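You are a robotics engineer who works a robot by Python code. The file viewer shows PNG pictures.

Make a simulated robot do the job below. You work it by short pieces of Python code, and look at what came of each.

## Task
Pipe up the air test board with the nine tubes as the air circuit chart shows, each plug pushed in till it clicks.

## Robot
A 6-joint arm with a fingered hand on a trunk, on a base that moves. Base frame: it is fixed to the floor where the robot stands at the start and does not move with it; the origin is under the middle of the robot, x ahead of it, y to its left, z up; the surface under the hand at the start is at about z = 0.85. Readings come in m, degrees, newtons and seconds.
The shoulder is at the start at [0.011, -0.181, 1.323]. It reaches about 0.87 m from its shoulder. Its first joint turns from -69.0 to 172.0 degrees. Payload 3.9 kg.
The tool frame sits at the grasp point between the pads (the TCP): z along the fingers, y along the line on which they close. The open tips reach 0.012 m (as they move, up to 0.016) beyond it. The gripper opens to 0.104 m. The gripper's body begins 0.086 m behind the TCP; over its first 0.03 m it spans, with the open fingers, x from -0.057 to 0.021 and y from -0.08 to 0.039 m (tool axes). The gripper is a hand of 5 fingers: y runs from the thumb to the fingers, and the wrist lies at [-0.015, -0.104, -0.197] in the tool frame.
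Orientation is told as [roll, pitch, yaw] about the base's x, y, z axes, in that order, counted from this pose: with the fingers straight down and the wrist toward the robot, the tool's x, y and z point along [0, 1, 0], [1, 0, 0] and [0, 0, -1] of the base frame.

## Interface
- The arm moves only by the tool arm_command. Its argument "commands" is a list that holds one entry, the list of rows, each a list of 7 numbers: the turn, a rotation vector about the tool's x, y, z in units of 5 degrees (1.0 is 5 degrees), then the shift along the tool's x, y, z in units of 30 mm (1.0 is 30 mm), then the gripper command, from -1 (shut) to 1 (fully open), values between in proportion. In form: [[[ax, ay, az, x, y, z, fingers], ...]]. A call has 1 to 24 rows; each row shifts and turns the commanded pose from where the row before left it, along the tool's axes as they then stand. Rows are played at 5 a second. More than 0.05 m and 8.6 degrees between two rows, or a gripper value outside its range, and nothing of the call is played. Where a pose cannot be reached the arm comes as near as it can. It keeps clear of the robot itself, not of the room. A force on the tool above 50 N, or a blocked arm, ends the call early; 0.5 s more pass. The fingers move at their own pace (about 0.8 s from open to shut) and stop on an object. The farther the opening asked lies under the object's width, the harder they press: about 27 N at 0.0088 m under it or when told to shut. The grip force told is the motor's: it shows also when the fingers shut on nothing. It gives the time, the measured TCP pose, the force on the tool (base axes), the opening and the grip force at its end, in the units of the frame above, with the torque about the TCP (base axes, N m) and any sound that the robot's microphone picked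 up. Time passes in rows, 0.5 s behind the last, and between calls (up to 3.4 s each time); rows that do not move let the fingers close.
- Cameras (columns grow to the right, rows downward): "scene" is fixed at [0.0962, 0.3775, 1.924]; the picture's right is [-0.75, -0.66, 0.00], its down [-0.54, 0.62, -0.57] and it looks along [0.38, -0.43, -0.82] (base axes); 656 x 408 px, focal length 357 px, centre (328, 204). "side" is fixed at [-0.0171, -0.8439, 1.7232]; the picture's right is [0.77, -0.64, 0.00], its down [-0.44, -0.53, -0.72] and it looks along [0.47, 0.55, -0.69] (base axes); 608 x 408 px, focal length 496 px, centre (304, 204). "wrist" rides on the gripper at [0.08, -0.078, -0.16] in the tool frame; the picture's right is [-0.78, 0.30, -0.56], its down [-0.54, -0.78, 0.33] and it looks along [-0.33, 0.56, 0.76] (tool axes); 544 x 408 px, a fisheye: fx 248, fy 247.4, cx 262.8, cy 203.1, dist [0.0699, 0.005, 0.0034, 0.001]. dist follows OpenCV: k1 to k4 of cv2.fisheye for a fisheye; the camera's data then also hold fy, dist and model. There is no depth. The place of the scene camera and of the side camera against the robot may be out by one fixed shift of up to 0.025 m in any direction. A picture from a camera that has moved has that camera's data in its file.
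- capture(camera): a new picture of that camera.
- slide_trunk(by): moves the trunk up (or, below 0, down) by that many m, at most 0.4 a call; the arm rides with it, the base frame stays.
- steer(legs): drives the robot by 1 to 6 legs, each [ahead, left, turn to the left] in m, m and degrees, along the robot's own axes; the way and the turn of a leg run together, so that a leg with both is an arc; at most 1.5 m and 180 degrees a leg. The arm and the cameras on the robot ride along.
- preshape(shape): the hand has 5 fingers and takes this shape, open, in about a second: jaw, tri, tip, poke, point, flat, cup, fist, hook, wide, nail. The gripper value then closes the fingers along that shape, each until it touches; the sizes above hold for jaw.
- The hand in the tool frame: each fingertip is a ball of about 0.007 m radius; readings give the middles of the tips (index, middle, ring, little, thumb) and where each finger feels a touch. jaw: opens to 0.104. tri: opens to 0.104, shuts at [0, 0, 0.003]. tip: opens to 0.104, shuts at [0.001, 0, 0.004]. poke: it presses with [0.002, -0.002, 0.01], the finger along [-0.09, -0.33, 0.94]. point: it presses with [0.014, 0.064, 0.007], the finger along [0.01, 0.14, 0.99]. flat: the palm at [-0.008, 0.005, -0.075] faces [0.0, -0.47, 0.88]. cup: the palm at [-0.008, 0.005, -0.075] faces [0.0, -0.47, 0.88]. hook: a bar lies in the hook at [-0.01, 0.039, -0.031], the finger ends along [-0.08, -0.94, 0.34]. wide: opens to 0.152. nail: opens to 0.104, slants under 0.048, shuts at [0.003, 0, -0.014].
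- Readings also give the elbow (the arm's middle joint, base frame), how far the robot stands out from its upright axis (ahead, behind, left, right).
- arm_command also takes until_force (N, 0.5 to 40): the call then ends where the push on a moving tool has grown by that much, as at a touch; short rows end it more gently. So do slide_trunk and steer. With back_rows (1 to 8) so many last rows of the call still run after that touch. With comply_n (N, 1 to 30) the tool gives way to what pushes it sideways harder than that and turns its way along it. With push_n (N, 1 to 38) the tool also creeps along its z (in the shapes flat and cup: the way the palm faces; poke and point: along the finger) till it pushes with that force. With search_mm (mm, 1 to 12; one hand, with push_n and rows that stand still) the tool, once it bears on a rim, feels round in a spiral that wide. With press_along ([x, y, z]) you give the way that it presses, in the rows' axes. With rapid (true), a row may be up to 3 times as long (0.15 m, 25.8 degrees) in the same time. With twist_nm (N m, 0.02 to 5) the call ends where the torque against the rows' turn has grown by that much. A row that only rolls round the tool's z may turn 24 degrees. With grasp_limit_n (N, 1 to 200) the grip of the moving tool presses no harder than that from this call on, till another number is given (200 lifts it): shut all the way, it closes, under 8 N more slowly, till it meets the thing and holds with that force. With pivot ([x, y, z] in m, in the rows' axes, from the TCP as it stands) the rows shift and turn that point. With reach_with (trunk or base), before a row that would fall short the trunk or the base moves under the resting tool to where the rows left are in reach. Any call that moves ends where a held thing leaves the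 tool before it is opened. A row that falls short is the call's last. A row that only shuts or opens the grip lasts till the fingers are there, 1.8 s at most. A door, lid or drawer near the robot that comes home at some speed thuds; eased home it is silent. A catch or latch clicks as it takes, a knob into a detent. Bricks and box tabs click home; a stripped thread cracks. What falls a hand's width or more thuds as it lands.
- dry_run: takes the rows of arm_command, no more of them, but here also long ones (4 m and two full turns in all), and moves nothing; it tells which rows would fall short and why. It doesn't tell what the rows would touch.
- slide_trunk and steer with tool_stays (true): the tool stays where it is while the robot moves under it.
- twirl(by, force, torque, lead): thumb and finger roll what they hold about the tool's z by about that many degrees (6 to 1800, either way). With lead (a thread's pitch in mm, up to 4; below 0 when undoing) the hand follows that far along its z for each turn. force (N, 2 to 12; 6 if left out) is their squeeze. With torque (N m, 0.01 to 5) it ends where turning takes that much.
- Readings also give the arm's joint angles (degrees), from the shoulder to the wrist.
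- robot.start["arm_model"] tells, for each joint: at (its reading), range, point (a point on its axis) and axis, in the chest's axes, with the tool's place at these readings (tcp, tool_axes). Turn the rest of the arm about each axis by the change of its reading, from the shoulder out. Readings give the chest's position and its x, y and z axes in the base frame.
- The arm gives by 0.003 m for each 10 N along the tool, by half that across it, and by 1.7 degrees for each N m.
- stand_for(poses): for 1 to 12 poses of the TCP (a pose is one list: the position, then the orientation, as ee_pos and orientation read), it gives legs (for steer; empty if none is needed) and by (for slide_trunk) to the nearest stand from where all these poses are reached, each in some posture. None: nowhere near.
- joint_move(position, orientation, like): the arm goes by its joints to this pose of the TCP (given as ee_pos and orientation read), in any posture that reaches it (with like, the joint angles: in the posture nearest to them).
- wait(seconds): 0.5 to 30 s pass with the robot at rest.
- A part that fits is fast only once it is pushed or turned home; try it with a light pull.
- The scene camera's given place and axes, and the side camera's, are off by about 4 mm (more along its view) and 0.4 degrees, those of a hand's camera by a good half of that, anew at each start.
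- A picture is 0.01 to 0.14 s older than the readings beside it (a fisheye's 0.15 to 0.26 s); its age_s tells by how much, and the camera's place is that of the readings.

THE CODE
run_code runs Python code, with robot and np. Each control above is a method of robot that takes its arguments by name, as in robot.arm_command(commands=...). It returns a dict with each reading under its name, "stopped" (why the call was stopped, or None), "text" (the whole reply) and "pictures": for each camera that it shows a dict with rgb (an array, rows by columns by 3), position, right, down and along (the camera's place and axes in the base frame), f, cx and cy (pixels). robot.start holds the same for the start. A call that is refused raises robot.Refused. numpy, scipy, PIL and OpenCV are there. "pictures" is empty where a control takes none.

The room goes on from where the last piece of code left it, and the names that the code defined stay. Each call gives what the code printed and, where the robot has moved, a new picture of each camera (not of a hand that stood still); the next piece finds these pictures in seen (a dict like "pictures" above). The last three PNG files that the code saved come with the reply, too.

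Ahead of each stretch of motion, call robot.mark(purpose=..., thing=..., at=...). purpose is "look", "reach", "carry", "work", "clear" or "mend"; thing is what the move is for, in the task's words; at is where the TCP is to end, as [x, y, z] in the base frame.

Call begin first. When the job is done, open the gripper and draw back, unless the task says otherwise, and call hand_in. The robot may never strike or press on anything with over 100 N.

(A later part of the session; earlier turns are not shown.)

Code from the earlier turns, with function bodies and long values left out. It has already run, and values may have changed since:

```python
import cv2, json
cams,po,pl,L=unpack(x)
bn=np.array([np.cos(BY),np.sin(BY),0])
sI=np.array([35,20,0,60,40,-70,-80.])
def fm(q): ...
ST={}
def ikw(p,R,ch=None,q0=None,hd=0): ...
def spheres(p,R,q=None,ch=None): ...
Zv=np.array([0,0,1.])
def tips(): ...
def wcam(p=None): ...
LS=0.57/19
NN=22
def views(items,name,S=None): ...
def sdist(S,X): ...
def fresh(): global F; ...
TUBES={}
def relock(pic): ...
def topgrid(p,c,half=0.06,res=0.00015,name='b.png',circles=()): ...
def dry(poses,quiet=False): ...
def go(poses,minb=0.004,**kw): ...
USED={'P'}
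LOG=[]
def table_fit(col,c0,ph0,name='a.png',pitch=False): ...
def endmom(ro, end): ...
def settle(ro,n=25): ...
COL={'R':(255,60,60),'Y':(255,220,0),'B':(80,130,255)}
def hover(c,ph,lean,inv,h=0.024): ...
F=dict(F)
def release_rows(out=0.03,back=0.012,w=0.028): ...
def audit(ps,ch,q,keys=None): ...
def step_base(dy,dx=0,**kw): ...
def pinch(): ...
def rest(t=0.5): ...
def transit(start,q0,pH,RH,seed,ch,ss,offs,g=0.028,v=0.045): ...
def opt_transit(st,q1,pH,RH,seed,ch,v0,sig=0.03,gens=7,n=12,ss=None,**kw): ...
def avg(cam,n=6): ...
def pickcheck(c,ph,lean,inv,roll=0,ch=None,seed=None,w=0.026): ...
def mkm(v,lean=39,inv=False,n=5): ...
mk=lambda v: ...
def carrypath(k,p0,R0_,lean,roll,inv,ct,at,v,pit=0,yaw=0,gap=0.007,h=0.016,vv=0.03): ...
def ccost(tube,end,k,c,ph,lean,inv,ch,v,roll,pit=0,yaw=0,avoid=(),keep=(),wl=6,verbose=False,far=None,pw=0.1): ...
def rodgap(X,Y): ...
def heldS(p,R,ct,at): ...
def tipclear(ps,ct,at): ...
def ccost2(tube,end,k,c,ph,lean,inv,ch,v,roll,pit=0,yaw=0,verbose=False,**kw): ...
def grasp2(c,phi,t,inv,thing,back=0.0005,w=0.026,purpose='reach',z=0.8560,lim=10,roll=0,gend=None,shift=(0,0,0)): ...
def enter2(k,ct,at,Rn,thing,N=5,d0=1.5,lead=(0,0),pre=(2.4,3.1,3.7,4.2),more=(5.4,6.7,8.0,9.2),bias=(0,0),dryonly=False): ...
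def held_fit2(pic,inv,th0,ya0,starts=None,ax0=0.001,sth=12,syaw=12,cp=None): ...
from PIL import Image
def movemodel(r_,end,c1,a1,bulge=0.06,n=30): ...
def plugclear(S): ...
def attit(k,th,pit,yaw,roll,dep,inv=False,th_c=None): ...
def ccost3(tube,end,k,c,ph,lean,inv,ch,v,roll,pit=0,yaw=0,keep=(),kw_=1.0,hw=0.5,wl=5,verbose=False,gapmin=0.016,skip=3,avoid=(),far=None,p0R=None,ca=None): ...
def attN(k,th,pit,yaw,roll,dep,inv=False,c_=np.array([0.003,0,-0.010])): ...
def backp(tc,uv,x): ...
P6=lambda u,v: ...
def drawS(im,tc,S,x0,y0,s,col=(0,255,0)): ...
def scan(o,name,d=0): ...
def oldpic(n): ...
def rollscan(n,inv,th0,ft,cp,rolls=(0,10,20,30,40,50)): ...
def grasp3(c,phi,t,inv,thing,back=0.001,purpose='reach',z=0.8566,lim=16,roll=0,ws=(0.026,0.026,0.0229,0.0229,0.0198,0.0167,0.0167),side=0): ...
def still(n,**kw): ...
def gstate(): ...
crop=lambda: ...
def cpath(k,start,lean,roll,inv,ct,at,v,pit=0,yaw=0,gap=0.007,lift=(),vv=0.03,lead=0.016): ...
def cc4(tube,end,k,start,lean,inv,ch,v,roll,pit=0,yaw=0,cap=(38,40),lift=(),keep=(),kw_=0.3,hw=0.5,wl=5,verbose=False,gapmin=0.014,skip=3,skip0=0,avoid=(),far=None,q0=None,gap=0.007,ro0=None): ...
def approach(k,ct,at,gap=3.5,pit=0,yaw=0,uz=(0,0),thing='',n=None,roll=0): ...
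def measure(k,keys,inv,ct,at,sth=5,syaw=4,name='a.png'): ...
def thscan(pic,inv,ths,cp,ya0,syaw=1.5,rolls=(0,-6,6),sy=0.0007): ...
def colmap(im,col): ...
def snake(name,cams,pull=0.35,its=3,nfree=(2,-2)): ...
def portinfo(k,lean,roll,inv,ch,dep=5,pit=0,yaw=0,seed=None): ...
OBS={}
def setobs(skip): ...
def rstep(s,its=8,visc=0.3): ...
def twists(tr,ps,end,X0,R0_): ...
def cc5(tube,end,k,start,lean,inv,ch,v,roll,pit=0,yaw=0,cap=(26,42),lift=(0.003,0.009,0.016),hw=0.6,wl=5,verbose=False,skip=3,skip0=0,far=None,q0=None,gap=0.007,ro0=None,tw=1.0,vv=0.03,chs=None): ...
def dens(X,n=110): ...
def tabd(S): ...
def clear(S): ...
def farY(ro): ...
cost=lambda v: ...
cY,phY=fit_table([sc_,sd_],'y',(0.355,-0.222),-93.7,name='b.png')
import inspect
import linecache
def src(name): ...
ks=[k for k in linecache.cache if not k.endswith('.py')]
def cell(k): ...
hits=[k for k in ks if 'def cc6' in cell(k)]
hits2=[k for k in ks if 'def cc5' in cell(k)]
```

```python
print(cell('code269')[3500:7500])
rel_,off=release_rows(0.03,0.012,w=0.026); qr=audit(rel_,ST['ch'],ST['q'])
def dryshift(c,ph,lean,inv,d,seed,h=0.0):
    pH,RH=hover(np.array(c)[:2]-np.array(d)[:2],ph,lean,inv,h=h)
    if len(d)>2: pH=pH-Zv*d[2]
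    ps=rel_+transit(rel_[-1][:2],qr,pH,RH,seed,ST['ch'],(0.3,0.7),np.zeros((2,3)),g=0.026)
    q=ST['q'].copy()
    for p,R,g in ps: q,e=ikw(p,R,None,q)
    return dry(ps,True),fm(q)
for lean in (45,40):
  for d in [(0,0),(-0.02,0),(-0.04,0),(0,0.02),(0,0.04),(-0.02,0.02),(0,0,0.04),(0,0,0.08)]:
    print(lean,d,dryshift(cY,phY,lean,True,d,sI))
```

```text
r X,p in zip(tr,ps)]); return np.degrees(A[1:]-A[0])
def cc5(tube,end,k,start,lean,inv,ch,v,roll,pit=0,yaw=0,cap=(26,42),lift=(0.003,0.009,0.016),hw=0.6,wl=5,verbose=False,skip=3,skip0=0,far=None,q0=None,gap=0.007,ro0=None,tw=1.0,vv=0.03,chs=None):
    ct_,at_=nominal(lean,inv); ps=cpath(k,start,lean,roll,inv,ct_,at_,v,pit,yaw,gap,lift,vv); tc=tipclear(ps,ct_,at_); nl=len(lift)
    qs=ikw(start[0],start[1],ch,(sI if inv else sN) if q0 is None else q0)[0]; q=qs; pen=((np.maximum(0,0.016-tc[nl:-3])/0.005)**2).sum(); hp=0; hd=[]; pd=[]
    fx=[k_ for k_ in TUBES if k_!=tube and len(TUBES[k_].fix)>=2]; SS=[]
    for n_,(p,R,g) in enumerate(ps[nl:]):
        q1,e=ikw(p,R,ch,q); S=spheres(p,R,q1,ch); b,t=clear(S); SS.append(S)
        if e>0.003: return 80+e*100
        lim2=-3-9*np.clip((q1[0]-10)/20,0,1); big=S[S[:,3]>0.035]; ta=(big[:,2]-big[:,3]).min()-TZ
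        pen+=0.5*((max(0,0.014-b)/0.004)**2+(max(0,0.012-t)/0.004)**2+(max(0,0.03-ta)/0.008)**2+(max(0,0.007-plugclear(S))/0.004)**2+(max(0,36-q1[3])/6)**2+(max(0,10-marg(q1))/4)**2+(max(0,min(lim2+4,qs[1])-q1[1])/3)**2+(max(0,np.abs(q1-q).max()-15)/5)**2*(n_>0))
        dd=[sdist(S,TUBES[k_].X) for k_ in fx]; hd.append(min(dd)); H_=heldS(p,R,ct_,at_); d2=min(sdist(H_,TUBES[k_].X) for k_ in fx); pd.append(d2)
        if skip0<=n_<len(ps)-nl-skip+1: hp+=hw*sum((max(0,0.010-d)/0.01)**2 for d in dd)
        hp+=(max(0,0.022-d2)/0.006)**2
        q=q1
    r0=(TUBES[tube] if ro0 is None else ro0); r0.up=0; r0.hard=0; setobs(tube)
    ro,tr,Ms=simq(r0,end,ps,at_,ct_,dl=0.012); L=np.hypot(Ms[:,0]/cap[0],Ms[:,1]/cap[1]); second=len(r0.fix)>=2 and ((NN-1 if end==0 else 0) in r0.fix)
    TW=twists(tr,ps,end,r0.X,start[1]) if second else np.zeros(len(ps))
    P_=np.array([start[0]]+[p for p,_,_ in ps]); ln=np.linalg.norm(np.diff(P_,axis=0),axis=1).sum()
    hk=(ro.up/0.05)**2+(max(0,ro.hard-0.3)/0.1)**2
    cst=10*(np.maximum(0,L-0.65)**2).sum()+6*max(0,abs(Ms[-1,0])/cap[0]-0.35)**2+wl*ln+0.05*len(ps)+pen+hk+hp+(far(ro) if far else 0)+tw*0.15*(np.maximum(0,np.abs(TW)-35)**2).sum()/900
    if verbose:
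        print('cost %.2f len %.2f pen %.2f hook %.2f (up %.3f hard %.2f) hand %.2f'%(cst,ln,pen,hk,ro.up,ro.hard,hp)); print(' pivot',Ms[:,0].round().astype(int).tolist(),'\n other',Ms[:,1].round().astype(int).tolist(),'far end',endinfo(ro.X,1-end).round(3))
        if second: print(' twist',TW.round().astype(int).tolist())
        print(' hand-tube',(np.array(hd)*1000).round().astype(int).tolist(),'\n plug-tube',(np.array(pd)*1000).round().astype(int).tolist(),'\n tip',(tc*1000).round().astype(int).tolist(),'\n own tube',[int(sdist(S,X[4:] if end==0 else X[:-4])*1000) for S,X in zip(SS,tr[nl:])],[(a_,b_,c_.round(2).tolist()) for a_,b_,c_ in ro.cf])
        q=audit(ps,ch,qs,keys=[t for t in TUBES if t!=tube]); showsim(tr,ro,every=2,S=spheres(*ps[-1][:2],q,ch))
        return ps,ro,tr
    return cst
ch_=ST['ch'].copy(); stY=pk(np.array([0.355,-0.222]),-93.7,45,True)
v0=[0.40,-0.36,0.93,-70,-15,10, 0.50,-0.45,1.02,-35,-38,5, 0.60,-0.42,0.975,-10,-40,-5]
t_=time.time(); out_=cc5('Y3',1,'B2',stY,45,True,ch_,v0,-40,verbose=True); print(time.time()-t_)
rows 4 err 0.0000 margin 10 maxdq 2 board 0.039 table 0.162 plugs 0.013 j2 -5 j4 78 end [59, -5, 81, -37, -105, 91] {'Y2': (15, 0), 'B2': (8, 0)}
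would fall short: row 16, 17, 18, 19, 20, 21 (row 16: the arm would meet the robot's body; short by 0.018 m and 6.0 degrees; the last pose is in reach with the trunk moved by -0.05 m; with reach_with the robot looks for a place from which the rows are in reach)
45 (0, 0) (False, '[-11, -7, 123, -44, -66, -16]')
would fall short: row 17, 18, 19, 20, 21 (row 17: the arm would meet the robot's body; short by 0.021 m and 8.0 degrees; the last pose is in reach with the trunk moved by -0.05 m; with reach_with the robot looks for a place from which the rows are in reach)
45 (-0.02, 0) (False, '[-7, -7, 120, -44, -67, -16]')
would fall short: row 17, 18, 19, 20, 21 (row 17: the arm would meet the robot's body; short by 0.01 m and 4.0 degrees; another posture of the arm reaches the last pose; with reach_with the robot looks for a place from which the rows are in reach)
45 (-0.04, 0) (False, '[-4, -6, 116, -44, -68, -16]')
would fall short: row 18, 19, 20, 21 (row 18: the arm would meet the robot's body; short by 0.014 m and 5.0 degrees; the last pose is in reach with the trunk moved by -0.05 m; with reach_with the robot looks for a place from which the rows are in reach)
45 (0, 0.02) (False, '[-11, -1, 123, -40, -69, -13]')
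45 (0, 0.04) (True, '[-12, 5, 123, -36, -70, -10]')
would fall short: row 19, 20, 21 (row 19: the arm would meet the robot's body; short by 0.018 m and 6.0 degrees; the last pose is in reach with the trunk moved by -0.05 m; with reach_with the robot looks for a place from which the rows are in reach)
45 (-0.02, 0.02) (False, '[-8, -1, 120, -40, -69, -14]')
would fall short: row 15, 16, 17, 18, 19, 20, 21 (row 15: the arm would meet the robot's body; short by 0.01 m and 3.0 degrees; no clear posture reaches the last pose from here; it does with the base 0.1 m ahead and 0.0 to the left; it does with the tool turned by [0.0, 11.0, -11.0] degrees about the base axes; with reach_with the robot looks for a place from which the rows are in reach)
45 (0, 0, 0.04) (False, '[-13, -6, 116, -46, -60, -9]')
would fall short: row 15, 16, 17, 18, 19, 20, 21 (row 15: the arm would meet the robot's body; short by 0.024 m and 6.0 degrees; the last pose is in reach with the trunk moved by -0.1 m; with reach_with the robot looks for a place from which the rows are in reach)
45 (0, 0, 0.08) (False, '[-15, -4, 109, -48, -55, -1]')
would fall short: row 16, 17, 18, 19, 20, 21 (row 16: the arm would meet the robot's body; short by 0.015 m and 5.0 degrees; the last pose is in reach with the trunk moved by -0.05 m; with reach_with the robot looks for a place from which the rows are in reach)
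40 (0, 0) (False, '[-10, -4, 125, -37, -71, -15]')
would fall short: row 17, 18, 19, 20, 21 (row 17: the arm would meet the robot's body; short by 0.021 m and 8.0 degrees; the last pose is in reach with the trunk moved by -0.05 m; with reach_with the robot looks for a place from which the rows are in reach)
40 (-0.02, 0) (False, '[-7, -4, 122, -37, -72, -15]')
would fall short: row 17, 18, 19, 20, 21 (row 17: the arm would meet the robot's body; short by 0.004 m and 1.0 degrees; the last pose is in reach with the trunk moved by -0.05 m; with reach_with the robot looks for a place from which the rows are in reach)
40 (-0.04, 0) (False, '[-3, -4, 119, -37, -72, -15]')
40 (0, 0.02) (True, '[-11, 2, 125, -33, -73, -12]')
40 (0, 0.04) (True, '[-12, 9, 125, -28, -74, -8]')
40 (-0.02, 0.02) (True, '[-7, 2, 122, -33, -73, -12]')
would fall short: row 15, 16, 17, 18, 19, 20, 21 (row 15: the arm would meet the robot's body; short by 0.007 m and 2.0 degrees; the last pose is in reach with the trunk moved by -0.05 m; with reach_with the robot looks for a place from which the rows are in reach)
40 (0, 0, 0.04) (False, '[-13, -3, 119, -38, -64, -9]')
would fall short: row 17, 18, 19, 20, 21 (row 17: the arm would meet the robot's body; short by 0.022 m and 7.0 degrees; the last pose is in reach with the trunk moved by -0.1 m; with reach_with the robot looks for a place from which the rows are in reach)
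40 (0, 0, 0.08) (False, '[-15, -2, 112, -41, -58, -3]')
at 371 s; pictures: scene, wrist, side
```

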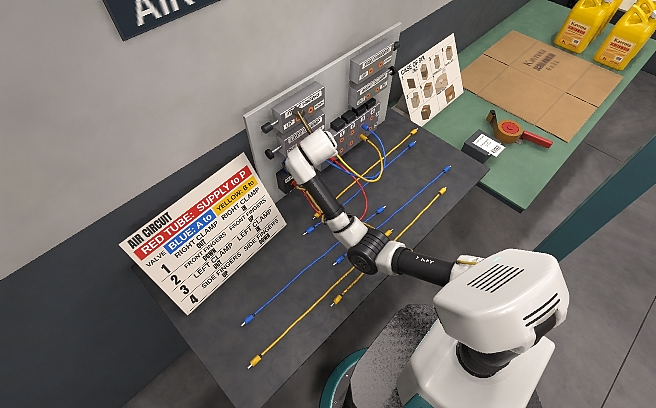

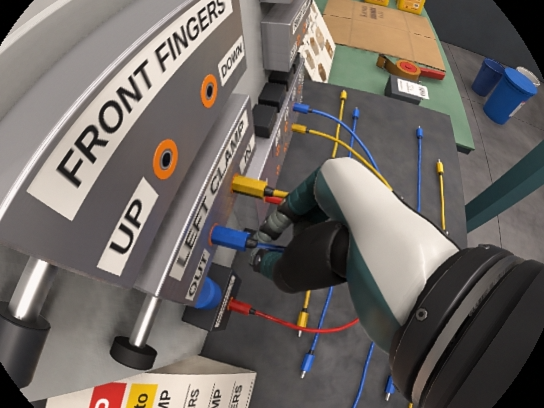

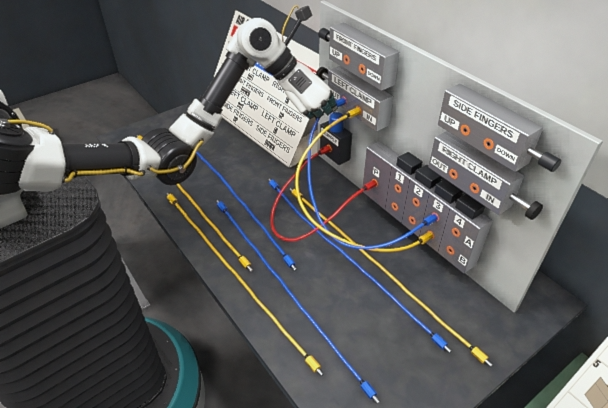

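```python
for dy in (0.0,0.04):
    ch_=ST['ch']+[0,dy,0]; print('chest',ch_.round(3))
    for k,inv,lean,rolls in (('B2',True,45,(-30,-40,-50)),('A2',True,45,(-20,-40,-60)),('FU',False,36,(20,45,60,75,90)),('FD',False,36,(20,45,60,75,90))):
        for ro_ in rolls: print(k,portinfo(k,lean,ro_,inv,ch_))
    pickcheck((0.377,0.026),99,36,False,ch=ch_); pickcheck((0.433,-0.284),-94,45,True,ch=ch_)
```

```text
chest [-0.015  0.118  1.232]
B2  -30:b15 p31 {} q[56, 33, 46, 44, -76, -135] m37
B2  -40:b15 p36 {} q[52, 30, 54, 34, -75, -133] m38
B2  -50:b15 p28 {} q[49, 27, 59, 23, -73, -133] m39
A2  -20:b16 p30 {} q[66, 35, 40, 51, -82, -134] m32
A2  -40:b15 p41 {} q[55, 31, 59, 34, -82, -131] m33
A2  -60: -- 
FU   20:b22 p91 {} q[74, -1, 69, -24, -110, 97] m4
FU   45: -- 
FU   60: -- 
FU   75:b22 p61 {} q[69, 22, 77, 47, -111, 138] m3
FU   90:b23 p53 {} q[65, 28, 77, 65, -102, 146] m12
FD   20:b22 p91 {} q[75, 5, 68, -19, -109, 95] m5
FD   45: -- 
FD   60:b22 p73 {} q[75, 21, 70, 31, -115, 123] m0
FD   75:b22 p67 {} q[72, 27, 70, 50, -110, 133] m5
FD   90:b23 p59 {} q[68, 32, 69, 67, -103, 140] m12
(0.377,0.026) hd 99 lean 36 roll 0 err 0.000 [-6, 3, 131, 36, -84, 14] board 205 table 8 plugs 247 {'B4': 1}
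(0.433,-0.284) hd -94 lean 45 roll 0 err 0.000 [2, 9, 109, -33, -71, -9] board 195 table 9 plugs 177 {'R': 1, 'B3': 5}
chest [-0.015  0.158  1.232]
B2  -30: -- 
B2  -40:b15 p36 {} q[60, 32, 39, 35, -70, -142] m30
B2  -50:b15 p28 {} q[54, 30, 48, 26, -69, -139] m32
A2  -20: -- 
A2  -40: -- 
A2  -60: -- 
FU   20:b22 p91 {} q[75, 4, 68, -20, -109, 96] m5
FU   45:b22 p80 {} q[76, 13, 69, 11, -115, 113] m0
FU   60:b22 p72 {} q[75, 20, 70, 30, -114, 124] m0
FU   75:b22 p61 {} q[72, 26, 71, 49, -110, 134] m5
FU   90:b23 p53 {} q[68, 31, 70, 67, -103, 141] m12
FD   20:b22 p91 {} q[75, 10, 66, -15, -107, 94] m7
FD   45:b22 p80 {} q[78, 19, 64, 14, -113, 109] m2
FD   60:b22 p73 {} q[77, 24, 63, 32, -112, 119] m2
FD   75:b22 p67 {} q[76, 30, 61, 50, -109, 127] m6
FD   90:b23 p59 {} q[73, 34, 59, 67, -103, 133] m11
(0.377,0.026) hd 99 lean 36 roll 0 err 0.000 [-8, 18, 131, 46, -75, 20] board 205 table 8 plugs 247 {'B4': 1}
(0.433,-0.284) hd -94 lean 45 roll 0 err 0.000 [1, 17, 108, -26, -70, -5] board 195 table 9 plugs 177 {'R': 1, 'B3': 5}
at 371 s; pictures: none, as the robot has not moved
```

```python
last=None
for r in [robot.start]+LOG:
    try:
        t=(tuple(np.round(r['trunk travel left (down, up)'],2)),tuple(np.round(r['robot x, y, heading'][:2],2)))
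    except Exception as e: continue
    if t!=last: print(r['clock'],r['trunk travel left (down, up)'],r['robot x, y, heading'],r['chest position'],r['chest axes'][0]); last=t
for lean in (45,40,36):
  for d in [(0,0,-0.03),(0,0,-0.05),(0,0.01,-0.03),(0,0.015),(0,0.01),(0.02,0),(0.02,0.015)]:
    print(lean,d,dryshift(cY,phY,lean,True,d,sI))
```

```text
0.0 [-0.425, 0.032] [-0.0007, -0.0004, 0.1] [-0.0295, -0.0042, 1.3218] [1.0, 0.0, -0.0033]
80.3 [-0.337, 0.12] [-0.0027, 0.113, -0.2] [-0.0171, 0.1102, 1.2329] [0.9991, -0.003, -0.0414]
134.9 [-0.337, 0.12] [0.0027, 0.1813, 0.0] [-0.018, 0.1793, 1.2327] [0.9992, -0.0021, -0.0403]
180.0 [-0.337, 0.12] [-0.0015, 0.0658, 0.1] [-0.0173, 0.0612, 1.2317] [0.9991, -0.0019, -0.0412]
248.0 [-0.337, 0.12] [-0.0001, 0.1196, -0.3] [-0.0165, 0.1175, 1.233] [0.9991, -0.0048, -0.0411]
would fall short: row 17, 18, 19, 20, 21 (row 17: the arm would meet the robot's body; short by 0.02 m and 7.0 degrees; another posture of the arm reaches the last pose; with reach_with the robot looks for a place from which the rows are in reach)
45 (0, 0, -0.03) (False, '[-8, -8, 127, -43, -71, -21]')
would fall short: row 17, 18, 19, 20, 21 (row 17: the arm would meet the robot's body; short by 0.008 m and 3.0 degrees; another posture of the arm reaches the last pose; with reach_with the robot looks for a place from which the rows are in reach)
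45 (0, 0, -0.05) (False, '[-6, -9, 130, -43, -75, -25]')
would fall short: row 16, 17, 18, 19, 20, 21 (row 16: the arm would meet the robot's body; short by 0.004 m and 1.0 degrees; another posture of the arm reaches the last pose; with reach_with the robot looks for a place from which the rows are in reach)
45 (0, 0.01, -0.03) (False, '[-8, -5, 127, -41, -73, -20]')
would fall short: row 18, 19, 20, 21 (row 18: the arm would meet the robot's body; short by 0.02 m and 7.0 degrees; the last pose is in reach with the trunk moved by -0.05 m; with reach_with the robot looks for a place from which the rows are in reach)
45 (0, 0.015) (False, '[-11, -3, 123, -41, -68, -14]')
would fall short: row 16, 17, 18, 19, 20, 21 (row 16: the arm would meet the robot's body; short by 0.019 m and 6.0 degrees; the last pose is in reach with the trunk moved by -0.05 m; with reach_with the robot looks for a place from which the rows are in reach)
45 (0, 0.01) (False, '[-11, -4, 123, -42, -68, -15]')
would fall short: row 15, 16, 17, 18, 19, 20, 21 (row 15: the arm would meet the robot's body; short by 0.007 m and 2.0 degrees; no clear posture reaches the last pose from here; it does with the base 0.071 m ahead and 0.071 to the left; it does with the tool turned by [0.0, 11.0, -11.0] degrees about the base axes; with reach_with the robot looks for a place from which the rows are in reach)
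45 (0.02, 0) (False, '[-15, -8, 126, -44, -65, -16]')
would fall short: row 15, 16, 17, 18, 19, 20, 21 (row 15: the arm would meet the robot's body; short by 0.007 m and 2.0 degrees; no clear posture reaches the last pose from here; it does with the base 0.071 m ahead and 0.071 to the left; it does with the tool turned by [0.0, 11.0, -11.0] degrees about the base axes; with reach_with the robot looks for a place from which the rows are in reach)
45 (0.02, 0.015) (False, '[-15, -3, 126, -41, -67, -14]')
would fall short: row 17, 18, 19, 20, 21 (row 17: the arm would meet the robot's body; short by 0.019 m and 7.0 degrees; another posture of the arm reaches the last pose; with reach_with the robot looks for a place from which the rows are in reach)
40 (0, 0, -0.03) (False, '[-7, -5, 129, -36, -77, -20]')
would fall short: row 17, 18, 19, 20, 21 (row 17: the arm would meet the robot's body; short by 0.004 m and 1.0 degrees; another posture of the arm reaches the last pose; with reach_with the robot looks for a place from which the rows are in reach)
40 (0, 0, -0.05) (False, '[-5, -5, 132, -36, -80, -23]')
would fall short: row 19, 20, 21 (row 19: the arm would meet the robot's body; short by 0.012 m and 4.0 degrees; another posture of the arm reaches the last pose; with reach_with the robot looks for a place from which the rows are in reach)
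40 (0, 0.01, -0.03) (False, '[-8, -1, 130, -34, -78, -18]')
would fall short: row 19, 20, 21 (row 19: the arm would meet the robot's body; short by 0.017 m and 5.0 degrees; the last pose is in reach with the trunk moved by -0.05 m; with reach_with the robot looks for a place from which the rows are in reach)
40 (0, 0.015) (False, '[-11, 1, 125, -34, -72, -13]')
would fall short: row 18, 19, 20, 21 (row 18: the arm would meet the robot's body; short by 0.006 m and 2.0 degrees; the last pose is in reach with the trunk moved by -0.05 m; with reach_with the robot looks for a place from which the rows are in reach)
40 (0, 0.01) (False, '[-11, -1, 125, -35, -72, -14]')
would fall short: row 15, 16, 17, 18, 19, 20, 21 (row 15: the arm would meet the robot's body; short by 0.004 m and 1.0 degrees; no clear posture reaches the last pose from here; it does with the base 0.071 m ahead and 0.071 to the left; it does with the tool turned by [11.0, 8.0, -7.0] degrees about the base axes; with reach_with the robot looks for a place from which the rows are in reach)
40 (0.02, 0) (False, '[-14, -4, 128, -37, -70, -15]')
would fall short: row 18, 19, 20, 21 (row 18: the arm would meet the robot's body; short by 0.013 m and 4.0 degrees; the last pose is in reach with the trunk moved by 0.05 m; with reach_with the robot looks for a place from which the rows are in reach)
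40 (0.02, 0.015) (False, '[-15, 1, 128, -34, -72, -12]')
would fall short: row 18, 19, 20 (row 18: the arm would meet the robot's body; short by 0.004 m and 1.0 degrees; another posture of the arm reaches the last pose; with reach_with the robot looks for a place from which the rows are in reach)
36 (0, 0, -0.03) (False, '[-7, -1, 131, -31, -81, -17]')
would fall short: row 19, 20 (row 19: the arm would meet the robot's body; short by 0.013 m and 3.0 degrees; another posture of the arm reaches the last pose; with reach_with the robot looks for a place from which the rows are in reach)
36 (0, 0, -0.05) (False, '[-5, -1, 134, -31, -85, -20]')
36 (0, 0.01, -0.03) (True, '[-7, 3, 131, -28, -81, -15]')
36 (0, 0.015) (True, '[-11, 4, 127, -28, -76, -10]')
36 (0, 0.01) (True, '[-10, 2, 127, -29, -75, -11]')
would fall short: row 17, 18, 19, 20 (row 17: the arm would meet the robot's body; short by 0.018 m and 6.0 degrees; no clear posture reaches the last pose from here; it does with the base 0.071 m ahead and 0.071 to the left; it does with the tool turned by [1.0, 12.0, -9.0] degrees about the base axes; with reach_with the robot looks for a place from which the rows are in reach)
36 (0.02, 0) (False, '[-14, -1, 130, -31, -74, -13]')
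36 (0.02, 0.015) (True, '[-15, 5, 130, -28, -75, -9]')
at 371 s; pictures: scene, wrist, side
```

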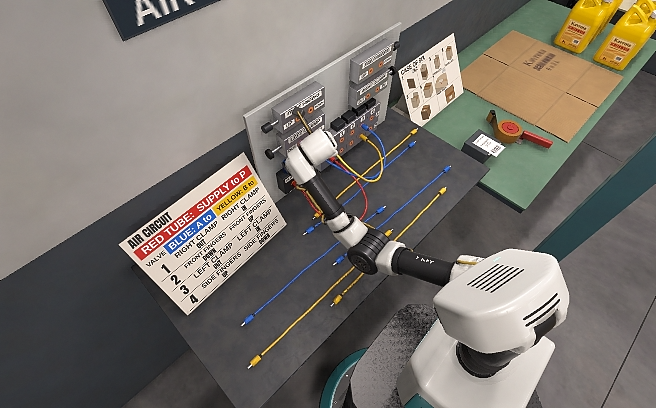

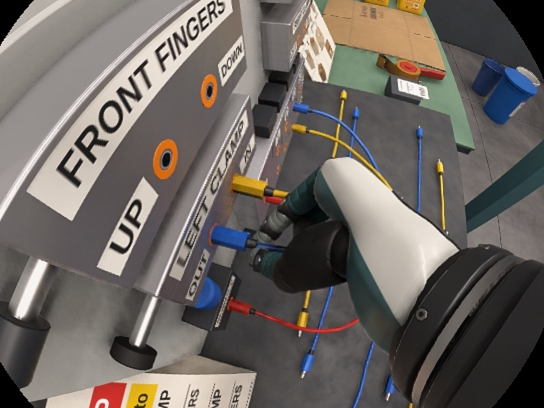

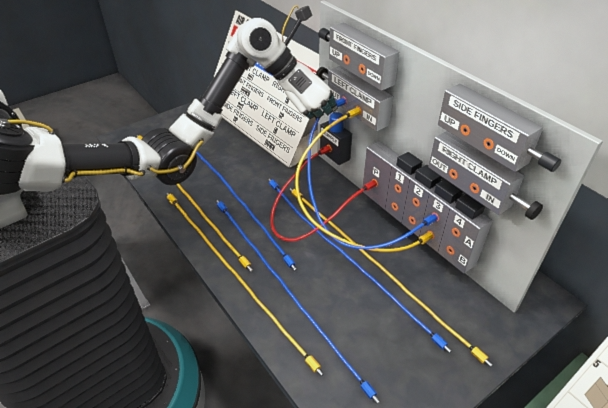

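```python
for lean,dy in ((36,0.015),(40,0.025),(42,0.03),(45,0.04)):
    ch_=ST['ch']+[0,dy,0]; print('lean',lean,'chest',ch_.round(3),dryshift(cY,phY,lean,True,(0,dy),sI),dryshift(cY,phY,lean,True,(0,dy-0.005),sI))
    sd0=np.array([52,30,0,54,34,-75,-133.])
    for k,inv,rolls in (('B2',True,(-30,-40,-50)),('A2',True,(-30,-40,-50,-60))):
        for ro_ in rolls: print(k,portinfo(k,lean,ro_,inv,ch_,seed=sd0))
```

```text
lean 36 chest [-0.015  0.133  1.232] (True, '[-11, 4, 127, -28, -76, -10]') (True, '[-10, 2, 127, -29, -75, -11]')
B2  -30: -- 
B2  -40:b5 p36 {} q[64, 27, 36, 25, -74, -132] m34
B2  -50:b5 p24 {'Y2': 13} q[58, 25, 44, 15, -73, -130] m41
A2  -30:b5 p37 {} q[77, 30, 23, 30, -79, -135] m20
A2  -40:b5 p43 {} q[66, 28, 42, 24, -82, -130] m33
A2  -50:b5 p48 {} q[61, 25, 49, 14, -81, -129] m34
A2  -60:b5 p42 {'Y2': 13} q[57, 22, 53, 4, -78, -129] m36
lean 40 chest [-0.015  0.143  1.232] (True, '[-11, 4, 125, -32, -73, -11]') (True, '[-11, 2, 125, -33, -73, -12]')
B2  -30: -- 
B2  -40:b9 p36 {} q[61, 29, 39, 29, -73, -136] m36
B2  -50:b9 p25 {'Y2': 18} q[56, 27, 47, 19, -72, -133] m38
A2  -30:b10 p37 {} q[73, 32, 29, 35, -79, -138] m26
A2  -40:b9 p42 {} q[64, 30, 45, 28, -80, -133] m34
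A2  -50:b9 p47 {} q[59, 28, 52, 19, -79, -132] m35
A2  -60:b9 p47 {'Y2': 19} q[55, 25, 55, 8, -76, -133] m38
lean 42 chest [-0.015  0.148  1.232] (True, '[-11, 4, 125, -33, -72, -11]') (True, '[-11, 3, 125, -34, -72, -12]')
B2  -30: -- 
B2  -40:b12 p36 {} q[60, 30, 40, 32, -72, -138] m34
B2  -50:b12 p26 {} q[55, 28, 48, 22, -71, -135] m36
A2  -30:b12 p36 {} q[72, 33, 30, 37, -79, -139] m27
A2  -40:b12 p42 {} q[63, 31, 46, 31, -80, -135] m35
A2  -50:b12 p47 {} q[58, 29, 53, 21, -78, -134] m36
A2  -60:b12 p47 {} q[54, 26, 56, 11, -76, -134] m37
lean 45 chest [-0.015  0.158  1.232] (True, '[-12, 5, 123, -36, -70, -10]') (True, '[-12, 4, 123, -37, -70, -11]')
B2  -30: -- 
B2  -40:b15 p36 {} q[60, 32, 39, 35, -70, -142] m30
B2  -50:b15 p28 {} q[54, 30, 48, 26, -69, -139] m32
A2  -30:b15 p36 {} q[73, 34, 28, 40, -77, -144] m25
A2  -40:b15 p41 {} q[62, 33, 45, 34, -78, -138] m33
A2  -50:b15 p46 {} q[57, 31, 53, 25, -76, -137] m34
A2  -60:b15 p48 {} q[53, 28, 57, 15, -74, -138] m34
at 371 s; pictures: scene, wrist, side
```

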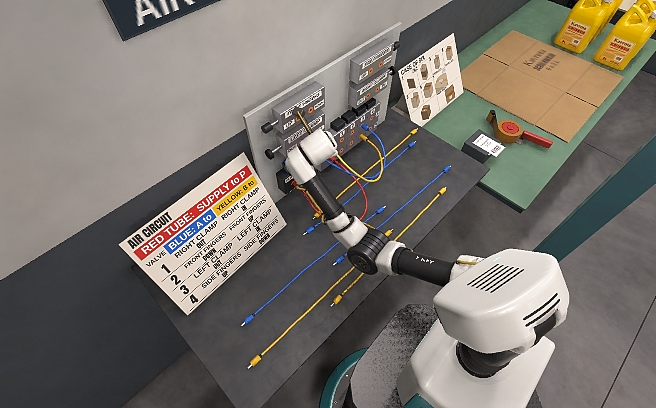

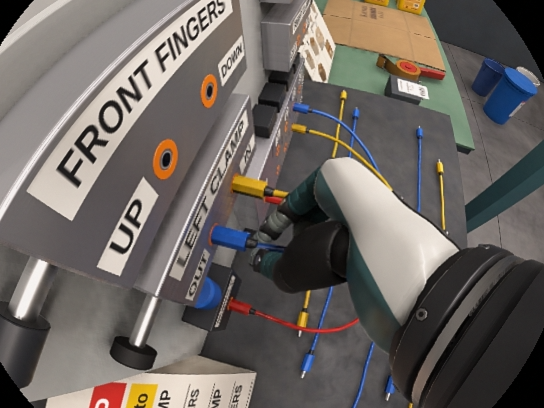

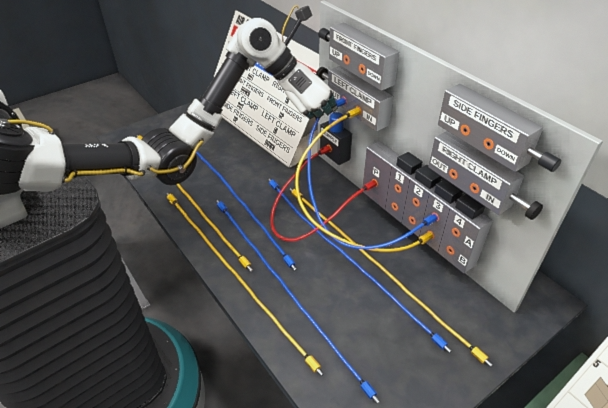

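```python
def ideal(k0,k1,out=0.25):
    ro=TUBES['Y2'].copy(); ro.fix={}; ro.mem=[]
    a=po[k0]-bn*0.0139; b=po[k1]-bn*0.0139
    for o in np.linspace(0.15,0.45,60):
        s=np.linspace(0,1,400)[:,None]; B=a*(1-s)**3+3*(a-bn*o)*s*(1-s)**2+3*(b-bn*o)*s*s*(1-s)+b*s**3
        L=np.r_[0,np.cumsum(np.linalg.norm(np.diff(B,axis=0),axis=1))]
        if L[-1]>LS*(NN-3): break
    ro.X[1:-1]=np.array([np.interp(np.linspace(0,L[-1],NN-2),L,B[:,j]) for j in range(3)]).T; ro.X[0]=a+bn*LS; ro.X[-1]=b+bn*LS
    ro.hold(0,a,bn); ro.hold(1,b,bn); OBS.clear(); return settle(ro,40)
IDL={n:ideal(*n.split('-')) for n in ('FU-B2','FD-A2','RO-A1','RI-B1','SU-A4','SD-B4')}
for n,ro in IDL.items(): print(n,'belly',ro.X[ro.X[:,0].argmin()].round(3),'M',(endmom(ro,0)*1000).round(),(endmom(ro,1)*1000).round(), {m:int(np.linalg.norm(dens(ro.X)[:,None]-dens(o.X)[None],axis=2).min()*1000) for m,o in list(IDL.items())+[(m,TUBES[m]) for m in ('R','Y2','B2')] if m!=n})
views([(TUBES[k].X,COL[k[0]]) for k in ('R','Y2','B2')]+[(ro.X,COL['B' if n[-2]=='A' else 'Y']) for n,ro in IDL.items()],'a.png',None)
```

```text
FU-B2 belly [ 0.514 -0.276  0.996] M [ -3. -43.  11.] [ -0.  -3. -24.] {'FD-A2': 30, 'RO-A1': 5, 'RI-B1': 26, 'SU-A4': 122, 'SD-B4': 109, 'R': 56, 'Y2': 2, 'B2': 9}
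FD-A2 belly [ 0.486 -0.268  1.028] M [ -2. -34.  -1.] [ -1. -18. -12.] {'FU-B2': 30, 'RO-A1': 31, 'RI-B1': 65, 'SU-A4': 109, 'SD-B4': 122, 'R': 86, 'Y2': 22, 'B2': 25}
RO-A1 belly [ 0.455 -0.446  0.949] M [ -2. -25.  15.] [ -2. -35.  -5.] {'FU-B2': 5, 'FD-A2': 31, 'RI-B1': 26, 'SU-A4': 7, 'SD-B4': 36, 'R': 70, 'Y2': 13, 'B2': 18}
RI-B1 belly [ 0.463 -0.47   0.938] M [ -2. -30.   7.] [ -2. -26.   5.] {'FU-B2': 26, 'FD-A2': 65, 'RO-A1': 26, 'SU-A4': 12, 'SD-B4': 14, 'R': 73, 'Y2': 38, 'B2': 45}
SU-A4 belly [ 0.44  -0.472  1.05 ] M [ -1. -20.  -4.] [ -2. -26.  -1.] {'FU-B2': 122, 'FD-A2': 109, 'RO-A1': 7, 'RI-B1': 12, 'SD-B4': 26, 'R': 224, 'Y2': 75, 'B2': 54}
SD-B4 belly [ 0.448 -0.518  1.033] M [ -2. -25.   0.] [ -1. -16.   1.] {'FU-B2': 109, 'FD-A2': 122, 'RO-A1': 36, 'RI-B1': 14, 'SU-A4': 26, 'R': 229, 'Y2': 55, 'B2': 76}
at 371 s; pictures: a.png
```

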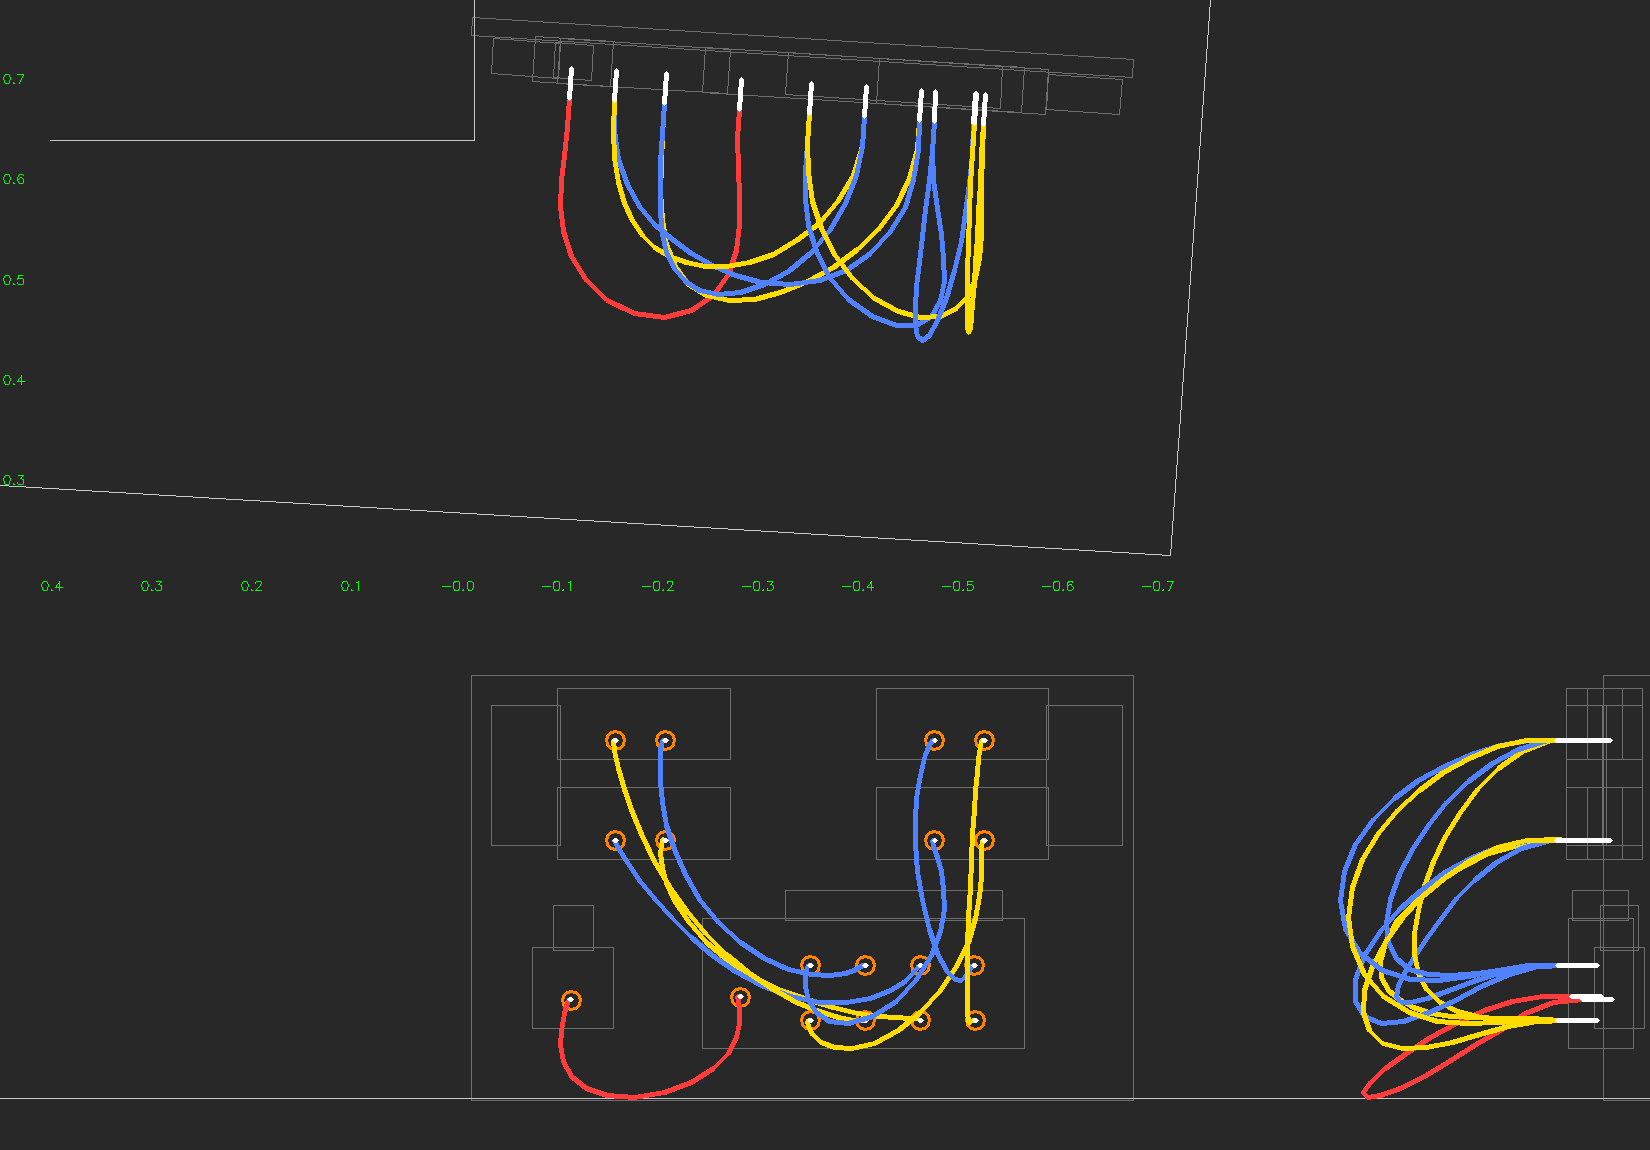

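```python
def room(k,lean,inv,obs,used,rolls=(-100,-80,-60,-45,-30,-15,0,15,30,45,60,80,100)):
    global USED
    U0=set(USED); USED.update(used); o=[]
    for ro_ in rolls:
        p,R_=attit(k,lean,0,0,ro_,5,inv); S=spheres(p,R_); b,t=clear(S); pc=plugclear(S); d={n:sdist(S,X) for n,X in obs.items()}; m=min(d,key=d.get)
        o.append('%d:%s'%(ro_,'x' if min(b,t,pc)<0.003 else 'b%d p%d %s %d'%(b*1000,pc*1000,m,d[m]*1000)))
    USED.clear(); USED.update(U0); print(k,'inv' if inv else 'nrm',lean,' | '.join(o))
base_={k:TUBES[k].X for k in ('R','Y2','B2')}
o2=dict(base_,**{n:IDL[n].X for n in ('FU-B2','FD-A2')})
print('V1 after V2')
for k,u in (('B1',[]),('A1',['B1'])):
    room(k,45,True,o2,['A2','B2','FU','FD']+u); room(k,36,False,o2,['A2','B2','FU','FD']+u)
o1=dict(base_,**{n:IDL[n].X for n in ('RO-A1','RI-B1')})
print('V2 after V1')
for k,u in (('B2',[]),('A2',['B2'])):
    room(k,45,True,o1,['A1','B1','RO','RI']+u); room(k,36,False,o1,['A1','B1','RO','RI']+u)
print('V2 first')
for k,u,ob in (('B2',[],base_),('A2',['B2'],dict(base_,a=IDL['FU-B2'].X))):
    room(k,45,True,ob,u); room(k,36,False,ob,u)
```

```text
V1 after V2
B1 inv 45 -100:b15 p13 Y2 -13 | -80:x | -60:x | -45:x | -30:b15 p6 R 4 | -15:b15 p18 FD-A2 5 | 0:b15 p18 FD-A2 -11 | 15:b15 p13 FD-A2 -9 | 30:x | 45:x | 60:x | 80:x | 100:x
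B1 nrm 36 -100:x | -80:x | -60:b22 p22 R -9 | -45:b22 p13 R -8 | -30:b22 p9 B2 -10 | -15:b22 p13 B2 -39 | 0:b22 p17 Y2 -18 | 15:b22 p10 FD-A2 -7 | 30:b22 p3 FD-A2 -12 | 45:x | 60:b22 p3 FD-A2 -7 | 80:b22 p12 B2 -12 | 100:b22 p16 B2 -23
A1 inv 45 -100:x | -80:b15 p4 FD-A2 -38 | -60:b15 p20 FD-A2 4 | -45:b15 p29 R 26 | -30:b15 p36 R 33 | -15:b17 p27 FD-A2 30 | 0:b18 p19 FD-A2 21 | 15:b18 p12 FD-A2 13 | 30:b16 p8 FD-A2 1 | 45:b15 p8 FD-A2 -12 | 60:b15 p9 B2 -12 | 80:x | 100:x
A1 nrm 36 -100:x | -80:b22 p12 R -14 | -60:b22 p15 B2 7 | -45:b22 p26 B2 -18 | -30:x | -15:b22 p13 FU-B2 -39 | 0:b22 p18 FD-A2 -20 | 15:b22 p14 FD-A2 11 | 30:b22 p3 FD-A2 3 | 45:x | 60:b22 p3 FD-A2 -9 | 80:b22 p15 FD-A2 -3 | 100:b22 p11 FD-A2 -6
V2 after V1
B2 inv 45 -100:x | -80:x | -60:x | -45:x | -30:x | -15:x | 0:b15 p11 RO-A1 -28 | 15:b15 p12 RI-B1 -36 | 30:x | 45:x | 60:x | 80:x | 100:x
B2 nrm 36 -100:x | -80:x | -60:b22 p6 R -26 | -45:b22 p5 RO-A1 -14 | -30:b22 p7 B2 -43 | -15:b22 p12 RO-A1 -12 | 0:b22 p12 RO-A1 0 | 15:b22 p10 B2 -5 | 30:b22 p3 B2 -2 | 45:x | 60:b22 p3 RO-A1 -23 | 80:b22 p12 RI-B1 -42 | 100:b22 p16 Y2 0
A2 inv 45 -100:x | -80:x | -60:x | -45:x | -30:b15 p7 RO-A1 4 | -15:b17 p14 RO-A1 9 | 0:b18 p18 RO-A1 -20 | 15:b18 p13 RO-A1 -28 | 30:b16 p8 RI-B1 -28 | 45:b15 p8 RI-B1 -16 | 60:b15 p9 RI-B1 -8 | 80:x | 100:x
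A2 nrm 36 -100:x | -80:b22 p16 R -33 | -60:b22 p6 RO-A1 -7 | -45:b22 p5 B2 -45 | -30:b22 p7 Y2 -31 | -15:b22 p12 Y2 8 | 0:b22 p18 RO-A1 23 | 15:b22 p14 B2 15 | 30:b22 p3 B2 4 | 45:x | 60:b22 p3 RO-A1 -17 | 80:b22 p15 RO-A1 -26 | 100:b22 p11 RI-B1 -16
V2 first
B2 inv 45 -100:b15 p25 B2 -40 | -80:b15 p19 Y2 0 | -60:b15 p20 R 21 | -45:b15 p33 R 35 | -30:b15 p31 B2 25 | -15:b15 p22 B2 11 | 0:b15 p18 B2 -6 | 15:b15 p12 B2 -13 | 30:x | 45:x | 60:x | 80:x | 100:x
B2 nrm 36 -100:x | -80:x | -60:b22 p37 R -26 | -45:b22 p36 R -10 | -30:b22 p29 B2 -43 | -15:b22 p21 B2 -9 | 0:b22 p17 B2 3 | 15:b22 p10 B2 -5 | 30:b22 p3 B2 -2 | 45:x | 60:b22 p3 B2 -18 | 80:b22 p12 B2 -12 | 100:b22 p16 Y2 0
A2 inv 45 -100:b15 p16 a -33 | -80:b15 p21 a 18 | -60:b15 p29 a 34 | -45:b15 p36 a 40 | -30:b15 p36 B2 40 | -15:b17 p27 B2 31 | 0:b18 p19 B2 22 | 15:b18 p13 B2 14 | 30:b16 p8 B2 3 | 45:b15 p8 B2 -10 | 60:b15 p9 B2 -5 | 80:x | 100:x
A2 nrm 36 -100:x | -80:b22 p25 R -33 | -60:b22 p37 B2 -6 | -45:b22 p32 B2 -45 | -30:b22 p21 Y2 -31 | -15:b22 p24 Y2 8 | 0:b22 p18 B2 23 | 15:b22 p14 B2 15 | 30:b22 p3 B2 4 | 45:x | 60:b22 p3 B2 -6 | 80:b22 p15 B2 -9 | 100:b22 p11 B2 -8
at 371 s; pictures: none, as the robot has not moved
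```

```python
dy=0.036; ch_=ST['ch']+[0,dy,0]
rel_,off=release_rows(0.03,0.012,w=0.026); qr=audit(rel_,ST['ch'],ST['q'])
stT=(rel_[-1][0]+[0,dy,0],rel_[-1][1]); pH,RH=hover(cY,phY,45,True)
vT,ssT=opt_transit(stT,qr,pH,RH,sI,ch_,[-0.05,0,0.06,-0.03,0,0.03],sig=0.025,gens=8,margin=0.028)
psT=transit(stT,qr,pH,RH,sI,ch_,ssT,np.reshape(vT,(-1,3)),g=0.026)
print(dry(rel_+[(p-[0,dy,0],R,g) for p,R,g in psT]))
q=qr.copy()
for p,R,g in psT[::2]:
    q,e=ikw(p,R,ch_,q); S=spheres(p,R,q,ch_); print(p.round(3),fm(q),{k:int(sdist(S,TUBES[k].X)*1000) for k in ('Y2','B2','R')})
```

```text
rows 4 err 0.0000 margin 10 maxdq 2 board 0.039 table 0.162 plugs 0.013 j2 -5 j4 78 end [59, -5, 81, -37, -105, 91] {'Y2': (15, 0), 'B2': (8, 0)}
cost 2.95 [-0.0, 0.053, 0.073, -0.022, -0.016, 0.009]
rows 17 err 0.0000 margin 10 maxdq 9 board 0.062 table 0.034 plugs 0.035 j2 -8 j4 83 end [-10, 4, 127, -35, -74, -14] {}
[[0.63, -0.126, 1.131], [0.563, -0.125, 1.077], [0.478, -0.174, 0.991], [0.399, -0.213, 0.93], [0.355, -0.219, 0.886]]
every row is in reach
True
[ 0.63  -0.126  1.131] [57, -6, 83, -39, -105, 85] {'Y2': 59, 'B2': 28, 'R': 184}
[ 0.599 -0.12   1.108] [52, -7, 91, -42, -105, 68] {'Y2': 58, 'B2': 27, 'R': 170}
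[ 0.563 -0.125  1.077] [45, -8, 98, -43, -103, 51] {'Y2': 51, 'B2': 31, 'R': 156}
[ 0.523 -0.143  1.038] [36, -6, 107, -42, -101, 35] {'Y2': 38, 'B2': 33, 'R': 144}
[ 0.478 -0.174  0.991] [24, -2, 115, -38, -97, 23] {'Y2': 30, 'B2': 42, 'R': 131}
[ 0.436 -0.199  0.953] [13, 3, 121, -34, -92, 12] {'Y2': 44, 'B2': 66, 'R': 96}
[ 0.399 -0.213  0.93 ] [4, 5, 125, -32, -87, 1] {'Y2': 67, 'B2': 95, 'R': 82}
[ 0.37  -0.217  0.916] [-4, 5, 128, -34, -82, -12] {'Y2': 93, 'B2': 120, 'R': 87}
[ 0.355 -0.219  0.886] [-10, 4, 127, -35, -74, -14] {'Y2': 109, 'B2': 134, 'R': 80}
at 371 s; pictures: scene, wrist, side
```

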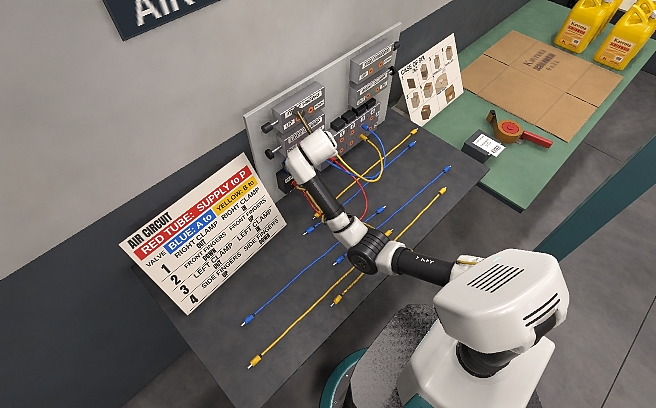

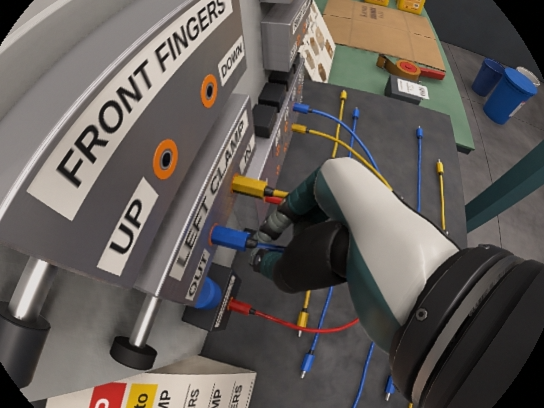

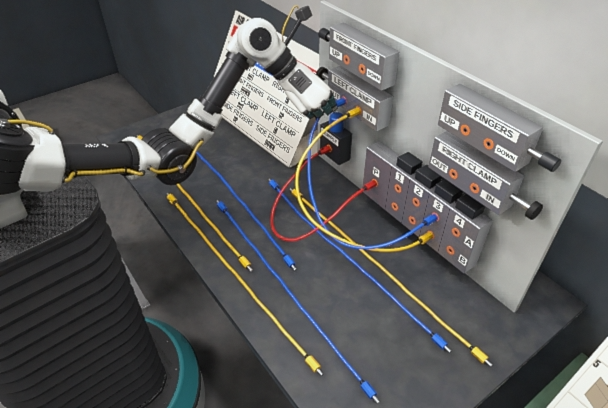

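```python
robot.mark(purpose='clear',thing='blue plug in LEFT CLAMP OUT',at=rel_[-1][0].tolist())
r=go(rel_,grasp_limit_n=10)
if r and not r['stopped']:
    robot.mark(purpose='reach',thing='yellow tube plug for valve 2 B',at=pH.tolist())
    step_base(dy)
```

```text
rows 4 ikerr 0.0000 limit margin 10 maxdq 2 board 0.039 table 0.162 min j4 78 min|j6| 101 end [59, -5, 81, -37, -105, 91]
t 372.8 p [0.6405, -0.1668, 1.1398] o [35.9, 8.8, -93.5] F [0.2, 0.4, -0.2] w 0.0263 0.0 q [60, -6, 80, -38, -105, 91] | joints allow a turn about the tool's z of: [20.0, -200.0] / stops so far: 1, the hardest at 84 N
   off goal mm [-0.4 -1.1  1.6] deg [-0.1  0.1  0.1]
t 374.3 p [0.6431, -0.1256, 1.1413] o [36.0, 8.7, -93.1] F [-0.1, 0.7, -0.7] w 0.0263 0.0 q [60, -5, 80, -38, -105, 91] | stops so far: 1, the hardest at 84 N
base [-0.0004, 0.1572, 0.1] [-0.0162, 0.1557, 1.2329]
at 374 s; pictures: scene, wrist, side
```

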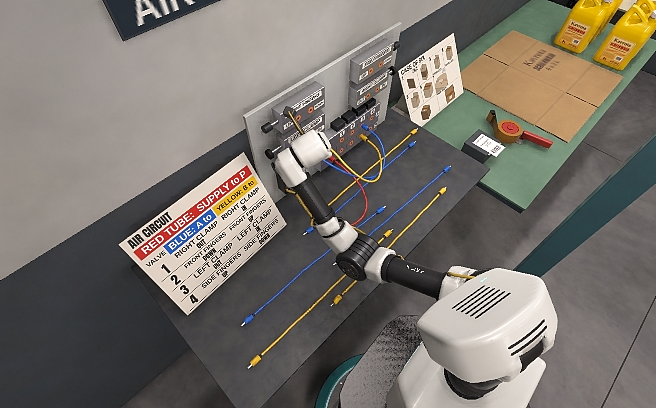

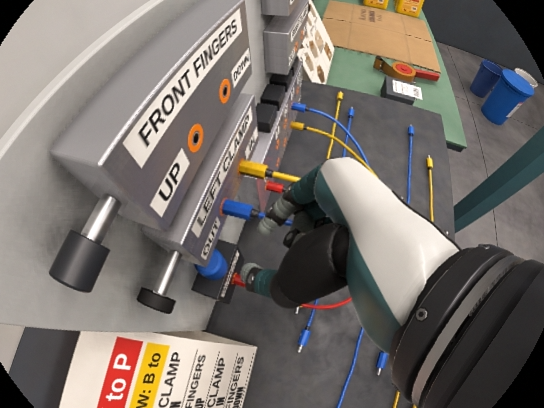

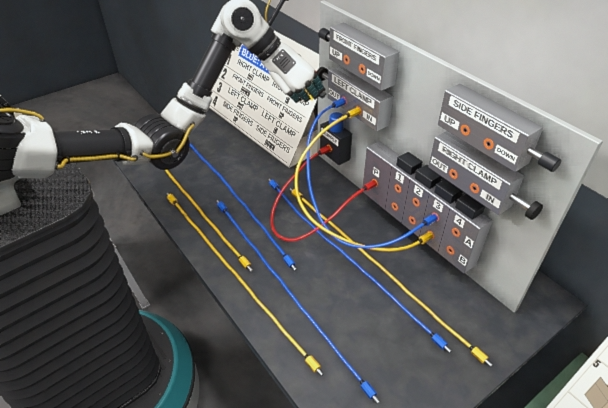

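```python
psT=transit((ST['p'],ST['R']),ST['q'],pH,RH,sI,ST['ch'],ssT,np.reshape(vT,(-1,3)),g=0.026); audit(psT,ST['ch'],ST['q'])
robot.mark(purpose='reach',thing='yellow tube plug for valve 2 B',at=pH.tolist())
r=go(psT)
if r:
    rest(); fresh(); relock(F['wrist']); cY,phY=table_fit('y',cY,phY); topgrid(wcam(F['wrist']),cY,half=0.05,circles=tips())
```

```text
rows 17 err 0.0000 margin 10 maxdq 9 board 0.060 table 0.034 plugs 0.036 j2 -7 j4 83 end [-10, 5, 127, -35, -74, -13] {}
rows 17 ikerr 0.0000 limit margin 10 maxdq 9 board 0.060 table 0.034 min j4 83 min|j6| 74 end [-10, 5, 127, -35, -74, -13]
t 378.2 p [0.354, -0.218, 0.8854] o [-44.8, -0.3, -2.8] F [-0.6, 0.3, 0.2] w 0.0263 0.0 q [-10, 3, 126, -36, -74, -14] | joints allow a turn about the tool's z of: [0.0, -60.0] / stops so far: 1, the hardest at 84 N
   off goal mm [-1.5  0.6 -0.2] deg [ 0.2 -0.3 -0.3]
plug [ 0.3532 -0.2166  0.8588] heading -92.7 [-2.2  4.1 -0.2]
refined [ 0.3526 -0.215   0.8591] heading -93.8 [-0.6  1.6 -1.1  0.5 -0.3  0.3] cost 0.18
at 379 s; pictures: scene, wrist, side, a.png, b.png
```

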